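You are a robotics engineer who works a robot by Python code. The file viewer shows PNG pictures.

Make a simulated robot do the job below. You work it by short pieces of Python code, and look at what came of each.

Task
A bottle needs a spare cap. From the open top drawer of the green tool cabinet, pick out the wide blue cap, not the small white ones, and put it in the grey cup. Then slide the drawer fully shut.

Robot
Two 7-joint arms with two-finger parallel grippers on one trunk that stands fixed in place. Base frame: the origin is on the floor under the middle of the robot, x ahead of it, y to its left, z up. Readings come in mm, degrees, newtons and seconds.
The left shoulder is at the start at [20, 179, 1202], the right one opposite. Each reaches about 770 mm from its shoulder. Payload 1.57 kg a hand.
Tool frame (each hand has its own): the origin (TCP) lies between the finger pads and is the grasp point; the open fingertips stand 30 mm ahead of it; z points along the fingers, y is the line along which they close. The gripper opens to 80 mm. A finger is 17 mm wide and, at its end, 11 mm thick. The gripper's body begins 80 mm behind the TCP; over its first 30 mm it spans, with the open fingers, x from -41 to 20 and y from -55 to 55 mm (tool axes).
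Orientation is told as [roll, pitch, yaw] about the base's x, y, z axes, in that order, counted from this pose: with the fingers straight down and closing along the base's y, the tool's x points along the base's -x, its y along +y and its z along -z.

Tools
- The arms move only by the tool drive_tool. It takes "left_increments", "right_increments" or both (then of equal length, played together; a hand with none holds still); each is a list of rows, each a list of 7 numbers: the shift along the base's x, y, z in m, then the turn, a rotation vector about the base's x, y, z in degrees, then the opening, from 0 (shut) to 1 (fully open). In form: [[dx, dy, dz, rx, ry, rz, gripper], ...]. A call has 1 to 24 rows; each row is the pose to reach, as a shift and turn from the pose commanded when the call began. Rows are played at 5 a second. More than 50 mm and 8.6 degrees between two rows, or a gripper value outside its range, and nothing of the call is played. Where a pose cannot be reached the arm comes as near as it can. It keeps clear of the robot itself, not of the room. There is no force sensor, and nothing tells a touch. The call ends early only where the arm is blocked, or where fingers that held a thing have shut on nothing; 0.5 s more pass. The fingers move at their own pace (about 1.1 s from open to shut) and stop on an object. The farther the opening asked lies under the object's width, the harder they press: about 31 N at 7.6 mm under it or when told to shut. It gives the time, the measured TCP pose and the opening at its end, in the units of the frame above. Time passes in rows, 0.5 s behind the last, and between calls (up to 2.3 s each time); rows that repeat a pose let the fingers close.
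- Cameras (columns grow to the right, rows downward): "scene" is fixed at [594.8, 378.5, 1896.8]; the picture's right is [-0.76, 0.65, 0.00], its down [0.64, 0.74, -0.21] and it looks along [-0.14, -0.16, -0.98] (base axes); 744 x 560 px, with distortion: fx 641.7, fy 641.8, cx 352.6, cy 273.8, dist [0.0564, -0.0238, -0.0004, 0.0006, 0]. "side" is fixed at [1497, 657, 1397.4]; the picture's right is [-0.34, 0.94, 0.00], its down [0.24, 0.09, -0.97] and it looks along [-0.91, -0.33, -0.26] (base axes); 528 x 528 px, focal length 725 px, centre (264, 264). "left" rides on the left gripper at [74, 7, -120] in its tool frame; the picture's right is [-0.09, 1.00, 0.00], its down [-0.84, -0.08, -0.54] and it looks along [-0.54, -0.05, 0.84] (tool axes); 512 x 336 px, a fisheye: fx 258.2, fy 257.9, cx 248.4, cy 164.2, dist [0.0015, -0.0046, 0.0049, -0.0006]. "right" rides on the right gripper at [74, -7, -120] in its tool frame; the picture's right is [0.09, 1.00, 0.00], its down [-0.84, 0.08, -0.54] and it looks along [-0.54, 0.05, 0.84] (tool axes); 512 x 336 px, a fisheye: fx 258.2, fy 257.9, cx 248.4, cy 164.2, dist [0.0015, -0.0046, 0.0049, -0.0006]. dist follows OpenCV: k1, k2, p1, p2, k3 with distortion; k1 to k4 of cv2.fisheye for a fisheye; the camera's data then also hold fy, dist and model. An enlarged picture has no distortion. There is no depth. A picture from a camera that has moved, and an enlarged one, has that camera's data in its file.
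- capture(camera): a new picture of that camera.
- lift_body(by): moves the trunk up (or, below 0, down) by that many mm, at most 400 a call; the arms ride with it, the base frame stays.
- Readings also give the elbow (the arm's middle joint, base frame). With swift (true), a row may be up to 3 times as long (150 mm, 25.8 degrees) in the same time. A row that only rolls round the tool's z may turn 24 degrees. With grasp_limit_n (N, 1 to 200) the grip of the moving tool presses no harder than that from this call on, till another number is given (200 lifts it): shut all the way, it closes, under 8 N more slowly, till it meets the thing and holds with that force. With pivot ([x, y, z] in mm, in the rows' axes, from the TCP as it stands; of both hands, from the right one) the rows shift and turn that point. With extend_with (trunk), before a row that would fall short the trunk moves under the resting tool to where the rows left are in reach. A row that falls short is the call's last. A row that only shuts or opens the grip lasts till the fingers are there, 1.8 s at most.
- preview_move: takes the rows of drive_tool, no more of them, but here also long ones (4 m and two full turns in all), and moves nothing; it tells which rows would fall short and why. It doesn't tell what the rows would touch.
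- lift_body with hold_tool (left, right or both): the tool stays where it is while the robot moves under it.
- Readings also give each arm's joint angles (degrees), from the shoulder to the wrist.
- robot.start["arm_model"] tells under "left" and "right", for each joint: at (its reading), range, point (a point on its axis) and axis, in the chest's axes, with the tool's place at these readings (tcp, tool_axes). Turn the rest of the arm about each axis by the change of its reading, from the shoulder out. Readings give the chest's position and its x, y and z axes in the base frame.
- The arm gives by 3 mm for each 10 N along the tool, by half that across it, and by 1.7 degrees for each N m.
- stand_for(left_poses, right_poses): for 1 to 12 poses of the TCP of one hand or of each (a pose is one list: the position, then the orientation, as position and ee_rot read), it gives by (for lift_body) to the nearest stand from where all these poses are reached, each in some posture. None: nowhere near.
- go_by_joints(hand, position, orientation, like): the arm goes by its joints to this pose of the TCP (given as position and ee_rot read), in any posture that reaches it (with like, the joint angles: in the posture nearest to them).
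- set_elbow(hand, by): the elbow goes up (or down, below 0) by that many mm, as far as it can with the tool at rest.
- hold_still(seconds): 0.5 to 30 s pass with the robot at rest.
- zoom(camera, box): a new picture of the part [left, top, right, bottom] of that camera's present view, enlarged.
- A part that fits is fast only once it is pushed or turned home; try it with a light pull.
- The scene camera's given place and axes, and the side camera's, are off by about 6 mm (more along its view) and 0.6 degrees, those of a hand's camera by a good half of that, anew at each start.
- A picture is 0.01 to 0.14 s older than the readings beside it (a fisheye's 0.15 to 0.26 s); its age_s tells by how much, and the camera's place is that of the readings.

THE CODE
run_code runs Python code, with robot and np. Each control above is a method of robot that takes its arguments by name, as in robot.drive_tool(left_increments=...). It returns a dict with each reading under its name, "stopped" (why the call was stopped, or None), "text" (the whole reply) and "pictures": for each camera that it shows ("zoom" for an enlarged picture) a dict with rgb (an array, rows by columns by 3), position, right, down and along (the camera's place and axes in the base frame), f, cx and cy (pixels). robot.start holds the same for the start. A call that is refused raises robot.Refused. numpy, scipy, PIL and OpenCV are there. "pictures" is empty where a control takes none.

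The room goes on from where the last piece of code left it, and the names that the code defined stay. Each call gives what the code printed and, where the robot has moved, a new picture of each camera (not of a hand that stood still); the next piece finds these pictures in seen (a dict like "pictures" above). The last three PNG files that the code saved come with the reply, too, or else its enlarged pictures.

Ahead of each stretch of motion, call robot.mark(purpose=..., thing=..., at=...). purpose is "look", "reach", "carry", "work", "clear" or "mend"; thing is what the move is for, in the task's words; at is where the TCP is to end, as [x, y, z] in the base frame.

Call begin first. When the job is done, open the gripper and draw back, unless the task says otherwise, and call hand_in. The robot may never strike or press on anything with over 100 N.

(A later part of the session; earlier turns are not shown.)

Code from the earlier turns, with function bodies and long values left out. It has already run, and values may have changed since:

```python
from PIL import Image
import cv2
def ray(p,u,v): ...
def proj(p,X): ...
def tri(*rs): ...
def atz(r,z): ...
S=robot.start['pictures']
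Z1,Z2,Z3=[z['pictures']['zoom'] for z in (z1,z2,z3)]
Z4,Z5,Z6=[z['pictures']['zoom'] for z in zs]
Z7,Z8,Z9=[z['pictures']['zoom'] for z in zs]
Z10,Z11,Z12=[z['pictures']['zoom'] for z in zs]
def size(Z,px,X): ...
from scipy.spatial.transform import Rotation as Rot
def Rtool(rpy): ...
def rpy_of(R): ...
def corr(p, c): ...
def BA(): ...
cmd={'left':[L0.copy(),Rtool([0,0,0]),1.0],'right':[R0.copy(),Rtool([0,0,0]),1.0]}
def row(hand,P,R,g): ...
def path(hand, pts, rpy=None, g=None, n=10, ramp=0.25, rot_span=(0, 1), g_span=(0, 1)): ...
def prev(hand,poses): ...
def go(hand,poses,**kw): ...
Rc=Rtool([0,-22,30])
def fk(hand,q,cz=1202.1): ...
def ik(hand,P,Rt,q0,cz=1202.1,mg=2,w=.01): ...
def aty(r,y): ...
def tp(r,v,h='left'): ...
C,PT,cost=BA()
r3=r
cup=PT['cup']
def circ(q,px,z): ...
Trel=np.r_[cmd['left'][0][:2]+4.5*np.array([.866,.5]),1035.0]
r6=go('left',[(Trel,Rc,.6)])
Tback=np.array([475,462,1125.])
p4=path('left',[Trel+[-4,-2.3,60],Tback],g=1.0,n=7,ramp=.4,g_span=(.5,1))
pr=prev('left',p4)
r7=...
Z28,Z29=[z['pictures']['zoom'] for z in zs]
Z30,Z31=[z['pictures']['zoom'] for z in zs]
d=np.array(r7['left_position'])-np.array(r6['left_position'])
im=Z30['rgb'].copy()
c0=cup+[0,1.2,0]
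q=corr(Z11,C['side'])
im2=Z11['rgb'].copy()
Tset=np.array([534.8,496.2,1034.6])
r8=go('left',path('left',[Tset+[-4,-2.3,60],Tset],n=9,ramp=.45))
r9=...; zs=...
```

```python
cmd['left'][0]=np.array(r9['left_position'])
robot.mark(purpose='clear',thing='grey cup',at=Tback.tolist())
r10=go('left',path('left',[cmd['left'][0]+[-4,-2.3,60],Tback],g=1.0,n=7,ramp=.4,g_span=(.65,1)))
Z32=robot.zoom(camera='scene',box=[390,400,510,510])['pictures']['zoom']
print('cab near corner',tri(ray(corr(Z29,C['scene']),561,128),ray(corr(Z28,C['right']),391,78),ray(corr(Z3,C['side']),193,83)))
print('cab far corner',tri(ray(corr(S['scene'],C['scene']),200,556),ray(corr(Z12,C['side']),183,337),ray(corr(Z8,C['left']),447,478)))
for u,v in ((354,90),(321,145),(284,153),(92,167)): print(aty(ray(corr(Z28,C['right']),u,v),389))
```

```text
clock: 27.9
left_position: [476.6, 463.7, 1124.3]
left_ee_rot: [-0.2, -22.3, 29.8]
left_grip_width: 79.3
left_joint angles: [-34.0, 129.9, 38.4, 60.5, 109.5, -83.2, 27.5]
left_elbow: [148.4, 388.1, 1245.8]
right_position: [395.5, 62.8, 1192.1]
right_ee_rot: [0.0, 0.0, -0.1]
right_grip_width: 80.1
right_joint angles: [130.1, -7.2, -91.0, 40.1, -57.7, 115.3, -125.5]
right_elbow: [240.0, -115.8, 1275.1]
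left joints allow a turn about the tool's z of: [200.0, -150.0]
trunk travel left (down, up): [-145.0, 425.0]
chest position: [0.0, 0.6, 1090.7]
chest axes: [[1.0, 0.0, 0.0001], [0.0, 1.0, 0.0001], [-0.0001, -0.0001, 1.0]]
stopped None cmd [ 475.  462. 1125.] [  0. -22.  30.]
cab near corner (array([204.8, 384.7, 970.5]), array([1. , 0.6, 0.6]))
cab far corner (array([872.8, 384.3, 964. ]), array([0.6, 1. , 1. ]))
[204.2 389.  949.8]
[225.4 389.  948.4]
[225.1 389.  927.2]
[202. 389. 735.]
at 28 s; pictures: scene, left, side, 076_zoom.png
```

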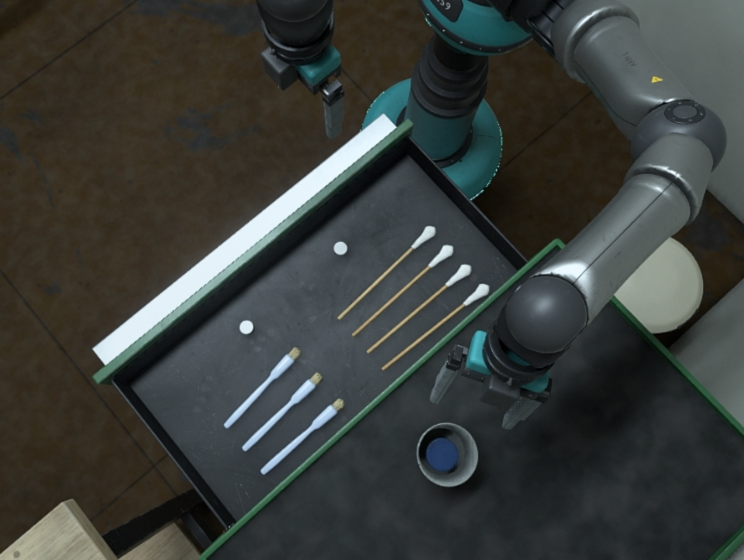

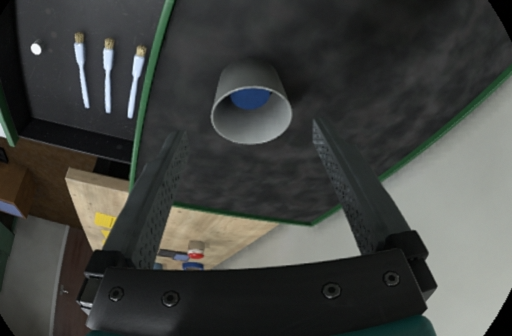

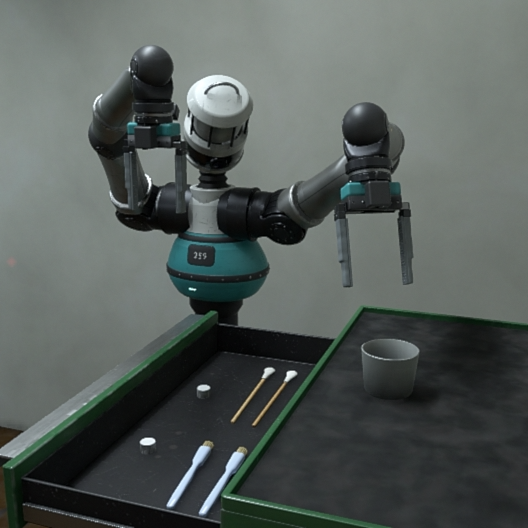

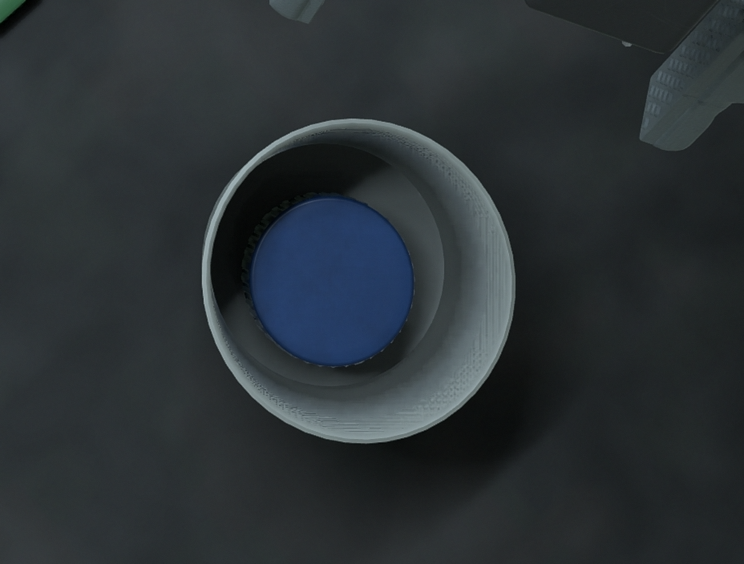

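```python
cmd['right'][0]=np.array(r10['right_position'])
rpyP=[0,-80,60];Rp=Rtool(rpyP);T1=np.array([520,25,916.])-30*Rp[:,2]
for ctrl,span in (([T1+[-20,-90,50]],(0,.9)),([[410,-30,1080],T1+[-20,-90,0]],(0,.8))):
    p5=path('right',ctrl+[T1],rpyP,0,n=18,ramp=.2,rot_span=span,g_span=(0,.7))
    st=max(np.degrees(Rot.from_matrix(b[1]@a[1].T).magnitude()) for a,b in zip(p5,p5[1:]));print('max turn',st)
    pr=prev('right',p5+[(T1+[0,y,0],Rp,0) for y in (100,200,300,335)])
    if 'every row' in pr['text'] and st<8.5:
        for P,R,g in p5: print(P+30*R[:,2])
        robot.mark(purpose='reach',thing='top drawer',at=T1.round(1).tolist())
        r11=go('right',p5);break
```

```text
max turn 7.438772201254317
every row is in reach
[ 397.1   61.1 1159.3]
[ 401.5   56.6 1151.7]
[ 408.5   49.5 1139.4]
[ 418.    40.2 1122.9]
[ 427.7   31.1 1105.8]
[ 437.3   22.4 1088.8]
[ 446.8   14.4 1071.9]
[ 456.     7.  1054.9]
[ 465.     0.5 1037.8]
[ 473.8   -5.  1020.6]
[ 482.4   -9.2 1003.1]
[490.7 -11.4 985.3]
[498.8 -10.8 967.3]
[506.4  -5.8 949.5]
[512.8   4.2 933.8]
[517.2  14.6 923. ]
[519.3  22.1 917.7]
[520.  25. 916.]
clock: 32.0
left_position: [476.6, 463.8, 1124.1]
left_ee_rot: [-0.1, -22.2, 30.0]
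left_grip_width: 79.3
left_joint angles: [-34.3, 129.8, 38.8, 60.3, 109.3, -83.3, 27.5]
left_elbow: [149.2, 393.5, 1245.1]
right_position: [508.1, -1.3, 920.8]
right_ee_rot: [1.7, -79.8, 58.3]
right_grip_width: 0.1
right_joint angles: [82.2, 46.1, -105.6, 99.2, -123.9, -10.8, -156.1]
right_elbow: [239.2, -371.5, 1053.2]
right joints allow a turn about the tool's z of: [340.0, -50.0]
trunk travel left (down, up): [-145.0, 425.0]
chest position: [0.1, 0.7, 1090.5]
chest axes: [[1.0, 0.0, 0.0], [0.0, 1.0, 0.0], [0.0, 0.0, 1.0]]
stopped None cmd [505.2  -0.6 921.2] [ -0. -80.  60.]
at 32 s; pictures: scene, right, side
```

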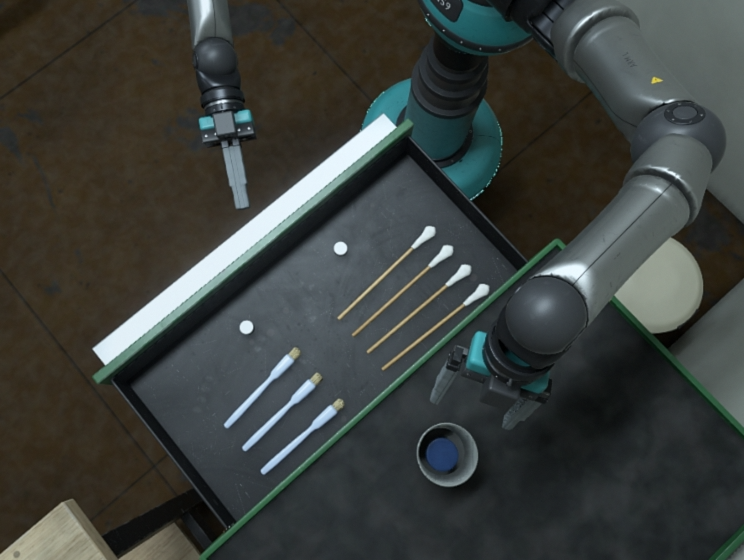

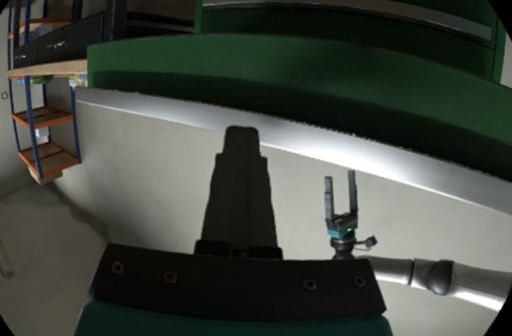

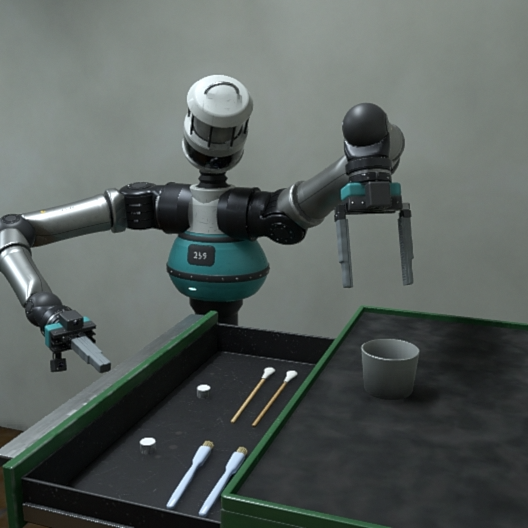

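```python
zs=[robot.zoom(camera='right',box=[160,0,340,180]),robot.zoom(camera='side',box=[70,325,170,425])]
Z33,Z34=[z['pictures']['zoom'] for z in zs]
q=corr(seen['right'],C['right'])
for u,v in ((200,107),(198,128),(270,118),(270,148),(340,134),(335,166)): print(aty(ray(q,u,v),53))
print('tip',tp(r11,[0,0,30],'right'),[proj(q,tp(r11,[8,s*9,30],'right')) for s in(-1,1)])
q=corr(Z34,C['side']);print([proj(q,tp(r11,[sx*8,s*9,30],'right')) for s in(-1,1) for sx in (-1,1)], proj(q,[523,53,927]))
```

```text
[577.5  53.  910.5]
[578.8  53.  929.2]
[513.2  53.  908.7]
[510.4  53.  931.1]
[461.8  53.  908.9]
[460.7  53.  931.6]
tip [522.9  24.3 915.5] [array([224.1, 119.5]), array([252.4, 121.8])]
[array([159.7, 215. ]), array([158.2, 258.7]), array([211.1, 200.6]), array([209.4, 243.9])] [262.5 208.2]
at 32 s; pictures: 081_zoom.png, 082_zoom.png
```

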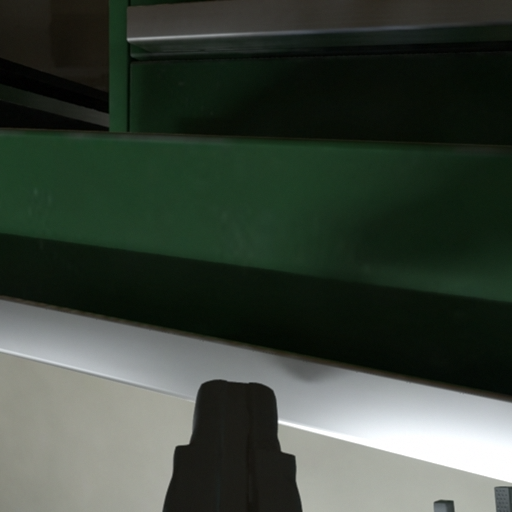

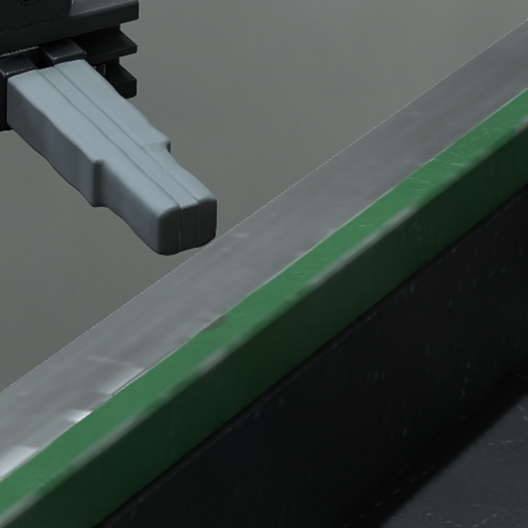

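```python
T2=T1+[0,308,0]
p6=path('right',[T2],n=24,ramp=.3)
pr=prev('right',p6)
if 'every row' in pr['text']:
    robot.mark(purpose='work',thing='top drawer',at=(T1+[3,324,0]).round(1).tolist())
    r12=go('right',p6)
    zs=[robot.zoom(camera='side',box=[160,438,250,528]),robot.zoom(camera='scene',box=[160,470,280,560]),robot.zoom(camera='scene',box=[300,330,420,420])]
    Z35,Z36,Z37=[z['pictures']['zoom'] for z in zs]
```

```text
every row is in reach
clock: 37.6
left_position: [477.1, 463.0, 1123.8]
left_ee_rot: [-0.2, -22.2, 30.0]
left_grip_width: 79.3
left_joint angles: [-34.3, 129.7, 38.8, 60.5, 109.3, -83.2, 27.6]
left_elbow: [151.0, 391.4, 1244.2]
right_position: [506.8, 308.4, 921.6]
right_ee_rot: [1.8, -80.1, 58.1]
right_grip_width: 0.1
right_joint angles: [60.8, -9.1, -73.9, 61.6, -148.8, 14.0, -155.7]
right_elbow: [273.5, -105.2, 959.6]
right joints allow a turn about the tool's z of: [60.0, -40.0]
trunk travel left (down, up): [-145.0, 425.0]
chest position: [-0.5, -0.0, 1093.0]
chest axes: [[1.0, 0.0, 0.0], [0.0, 1.0, 0.0], [0.0, 0.0, 1.0]]
stopped None cmd [505.2 307.4 921.2] [ -0. -80.  60.]
at 38 s; pictures: scene, right, side, 085_zoom.png, 086_zoom.png, 087_zoom.png
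```

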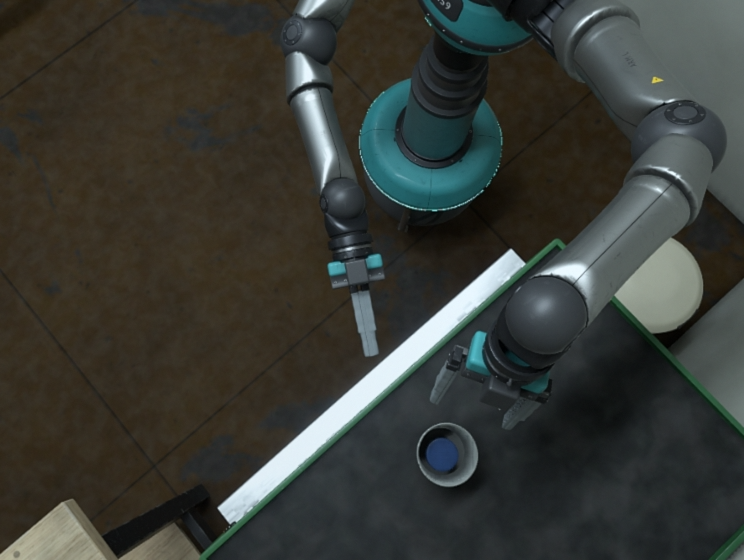

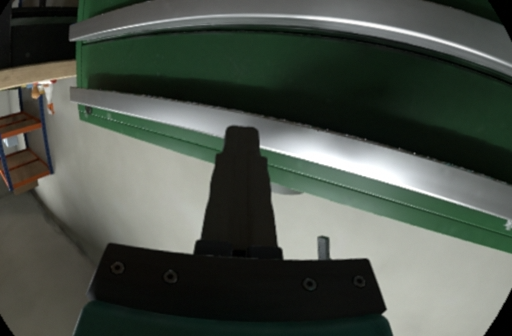

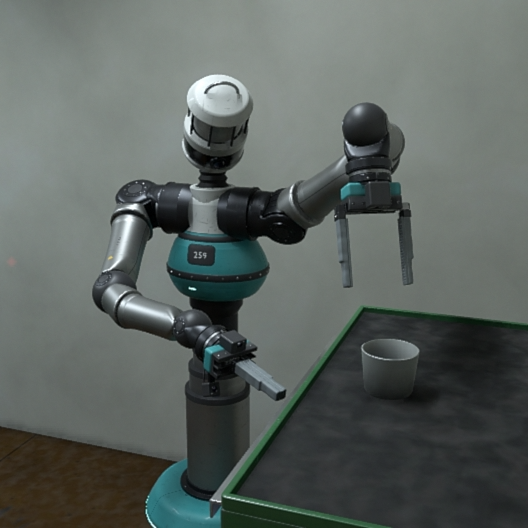

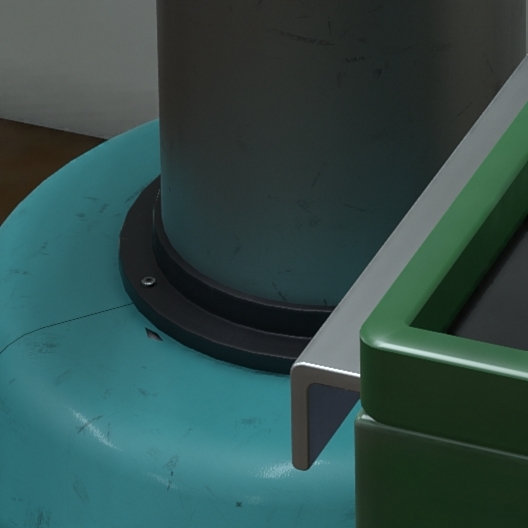

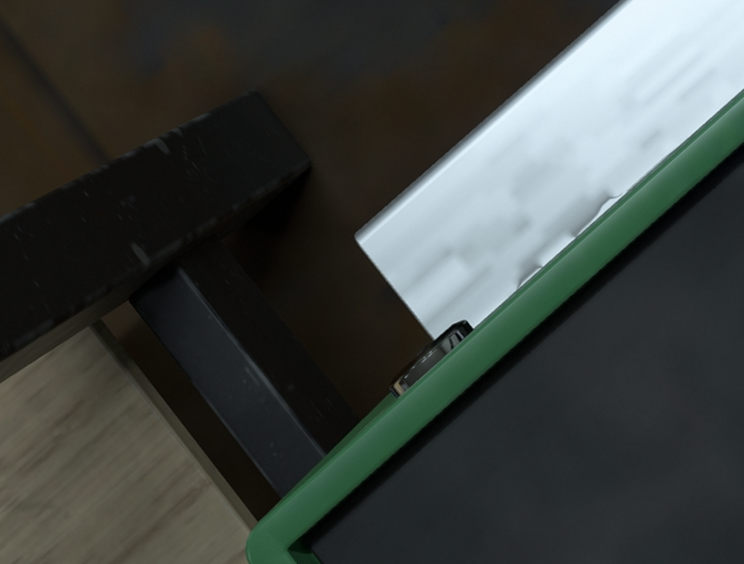

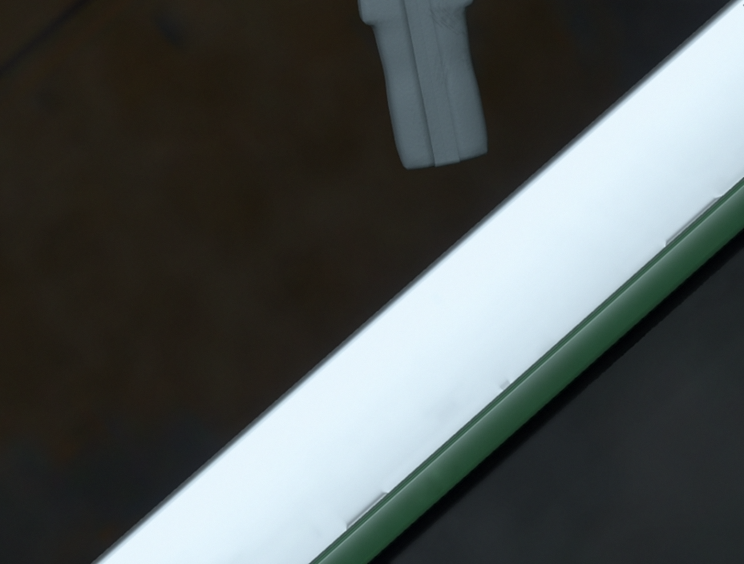

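```python
print('lip far outer now',tri(ray(corr(Z36,C['scene']),354,238),ray(corr(Z35,C['side']),290,362)),'before',PT['lfo'])
print(atz(ray(corr(Z36,C['scene']),354,238),924.2),atz(ray(corr(Z5,C['scene']),180,198),924.2))
print('lip mid',atz(ray(corr(Z37,C['scene']),500,205),927))
zs=[robot.zoom(camera='right',box=[50,10,170,135]),robot.zoom(camera='right',box=[400,40,512,260]),robot.zoom(camera='scene',box=[490,225,580,295])]
Z38,Z39,Z40=[z['pictures']['zoom'] for z in zs]
for n,Z in (('a',Z38),('b',Z39),('c',Z40)):
    Image.fromarray((np.clip(Z['rgb']/255*1.3,0,1)**.6*255).astype('uint8')).resize((Z['rgb'].shape[1]*3//2,Z['rgb'].shape[0]*3//2),Image.BICUBIC).save(n+'.png')
```

```text
lip far outer now (array([828.4, 350.3, 925.2]), array([0.5, 0.5])) before [829.4  52.5 924.2]
[828.4 350.8 924.2] [829.6  52.2 924.2]
lip mid [518.1 350.  927. ]
at 38 s; pictures: a.png, b.png, c.png
```

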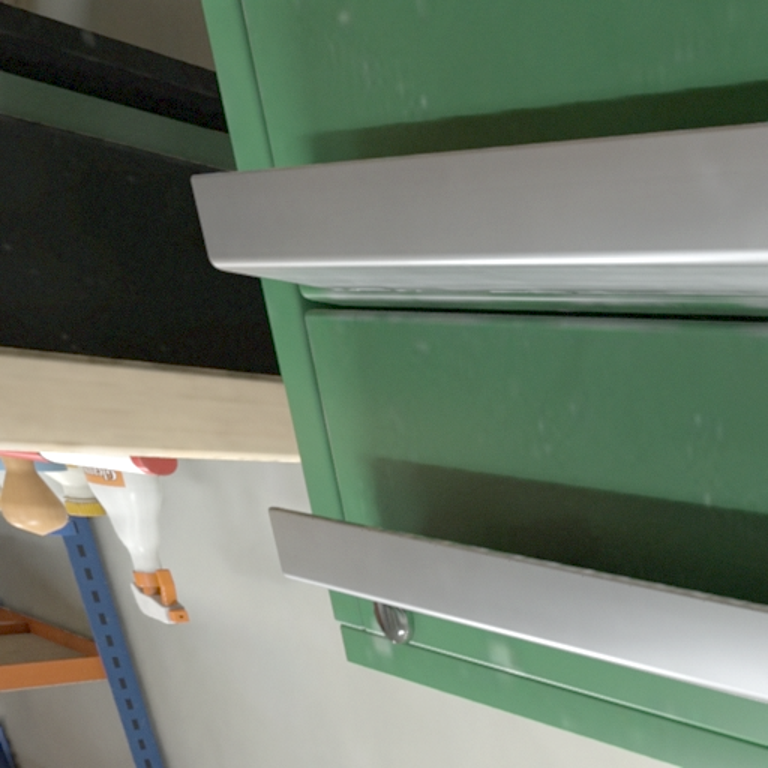

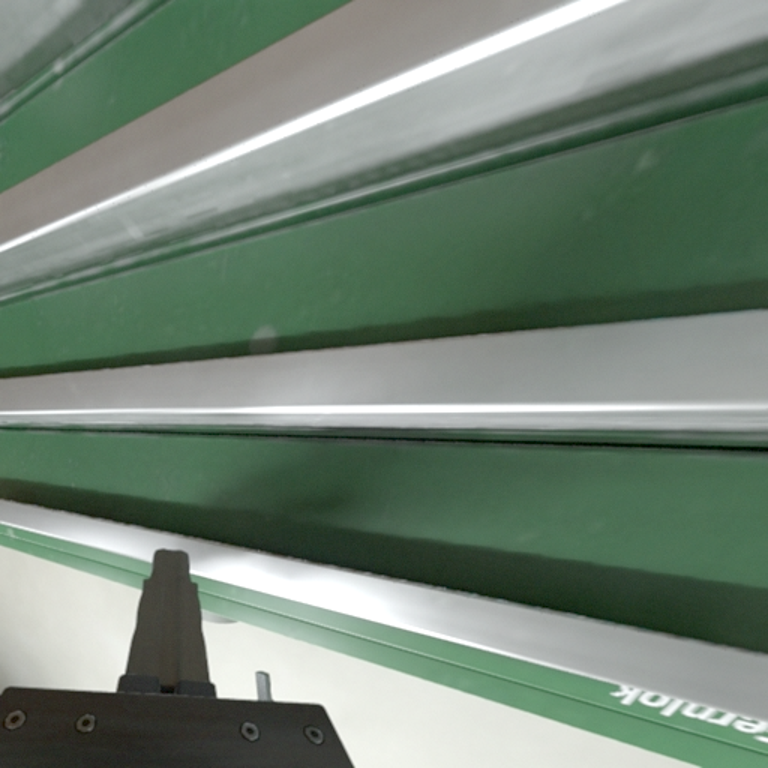

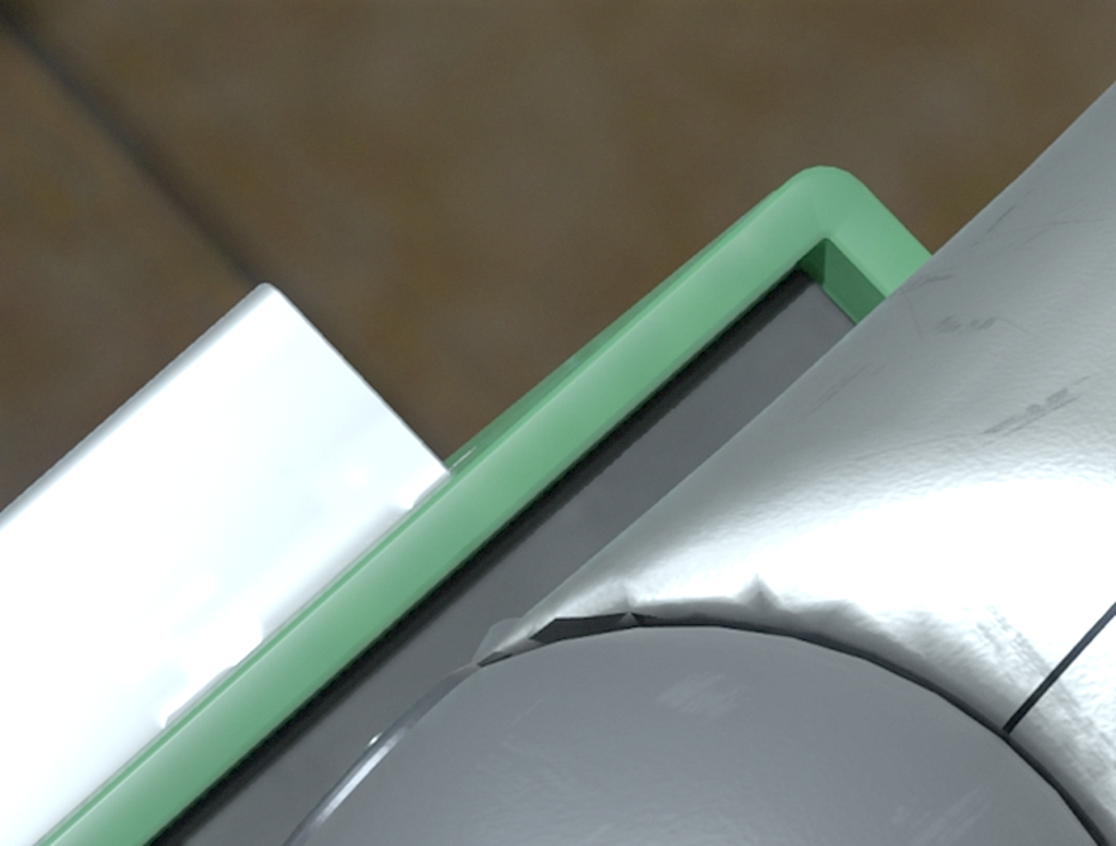

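```python
T3=T2+[-50,-100,40]
p7=path('right',[T3],g=1.0,n=7,ramp=.4,g_span=(.2,1))
pr=prev('right',p7)
if 'every row' in pr['text']:
    robot.mark(purpose='clear',thing='top drawer',at=T3.round(1).tolist())
    r13=go('right',p7)
zs=[robot.zoom(camera='side',box=[160,438,250,528]),robot.zoom(camera='scene',box=[390,400,510,510])]
```

```text
every row is in reach
clock: 40.0
left_position: [477.1, 463.0, 1123.9]
left_ee_rot: [-0.2, -22.2, 30.0]
left_grip_width: 79.3
left_joint angles: [-34.3, 129.9, 38.8, 60.2, 109.4, -83.4, 27.4]
left_elbow: [152.1, 390.8, 1243.2]
right_position: [456.1, 207.1, 962.3]
right_ee_rot: [0.8, -79.8, 59.1]
right_grip_width: 79.9
right_joint angles: [54.3, 12.5, -66.2, 100.1, -151.9, 31.7, -152.5]
right_elbow: [264.0, -215.2, 928.8]
right joints allow a turn about the tool's z of: [100.0, -40.0]
trunk travel left (down, up): [-145.0, 425.0]
chest position: [-0.5, 0.6, 1090.7]
chest axes: [[1.0, 0.0, 0.0], [0.0, 1.0, 0.0], [0.0, 0.0, 1.0]]
stopped None cmd [455.2 207.4 961.2] [ -0. -80.  60.]
at 40 s; pictures: scene, right, side, 094_zoom.png, 095_zoom.png
```

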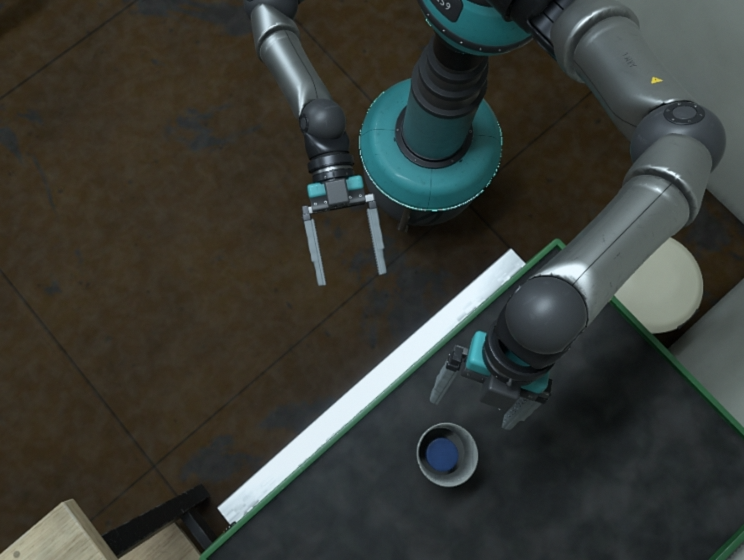

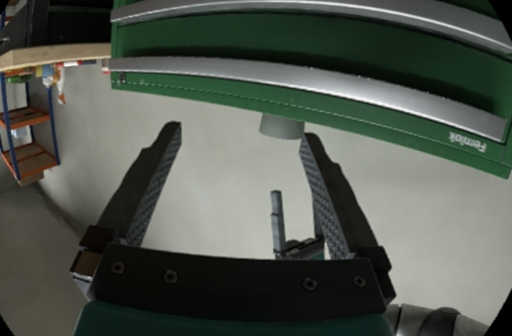

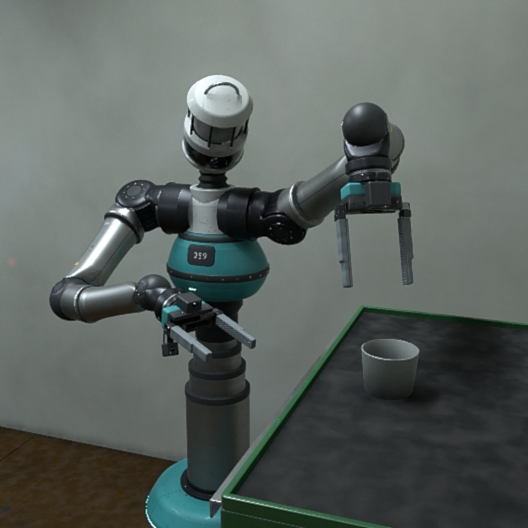

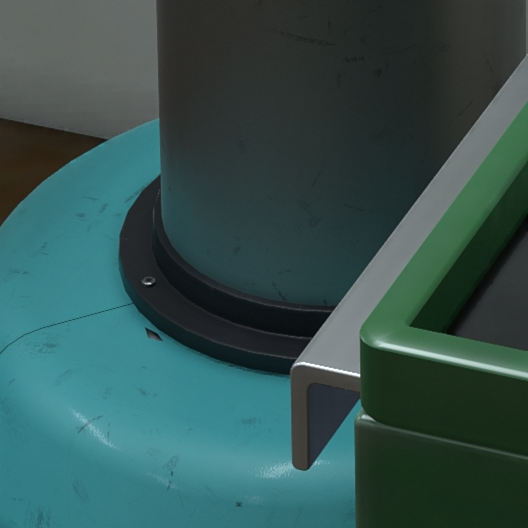

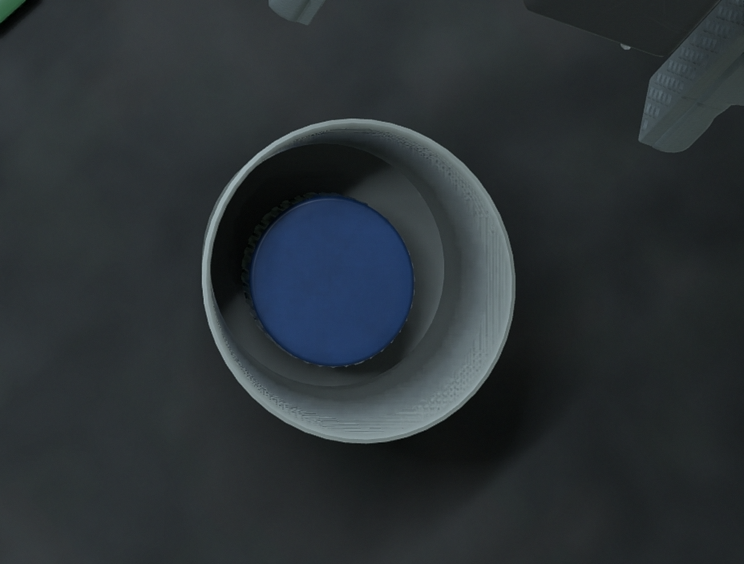

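Request:
hand_in()

```text
Handed in.
```

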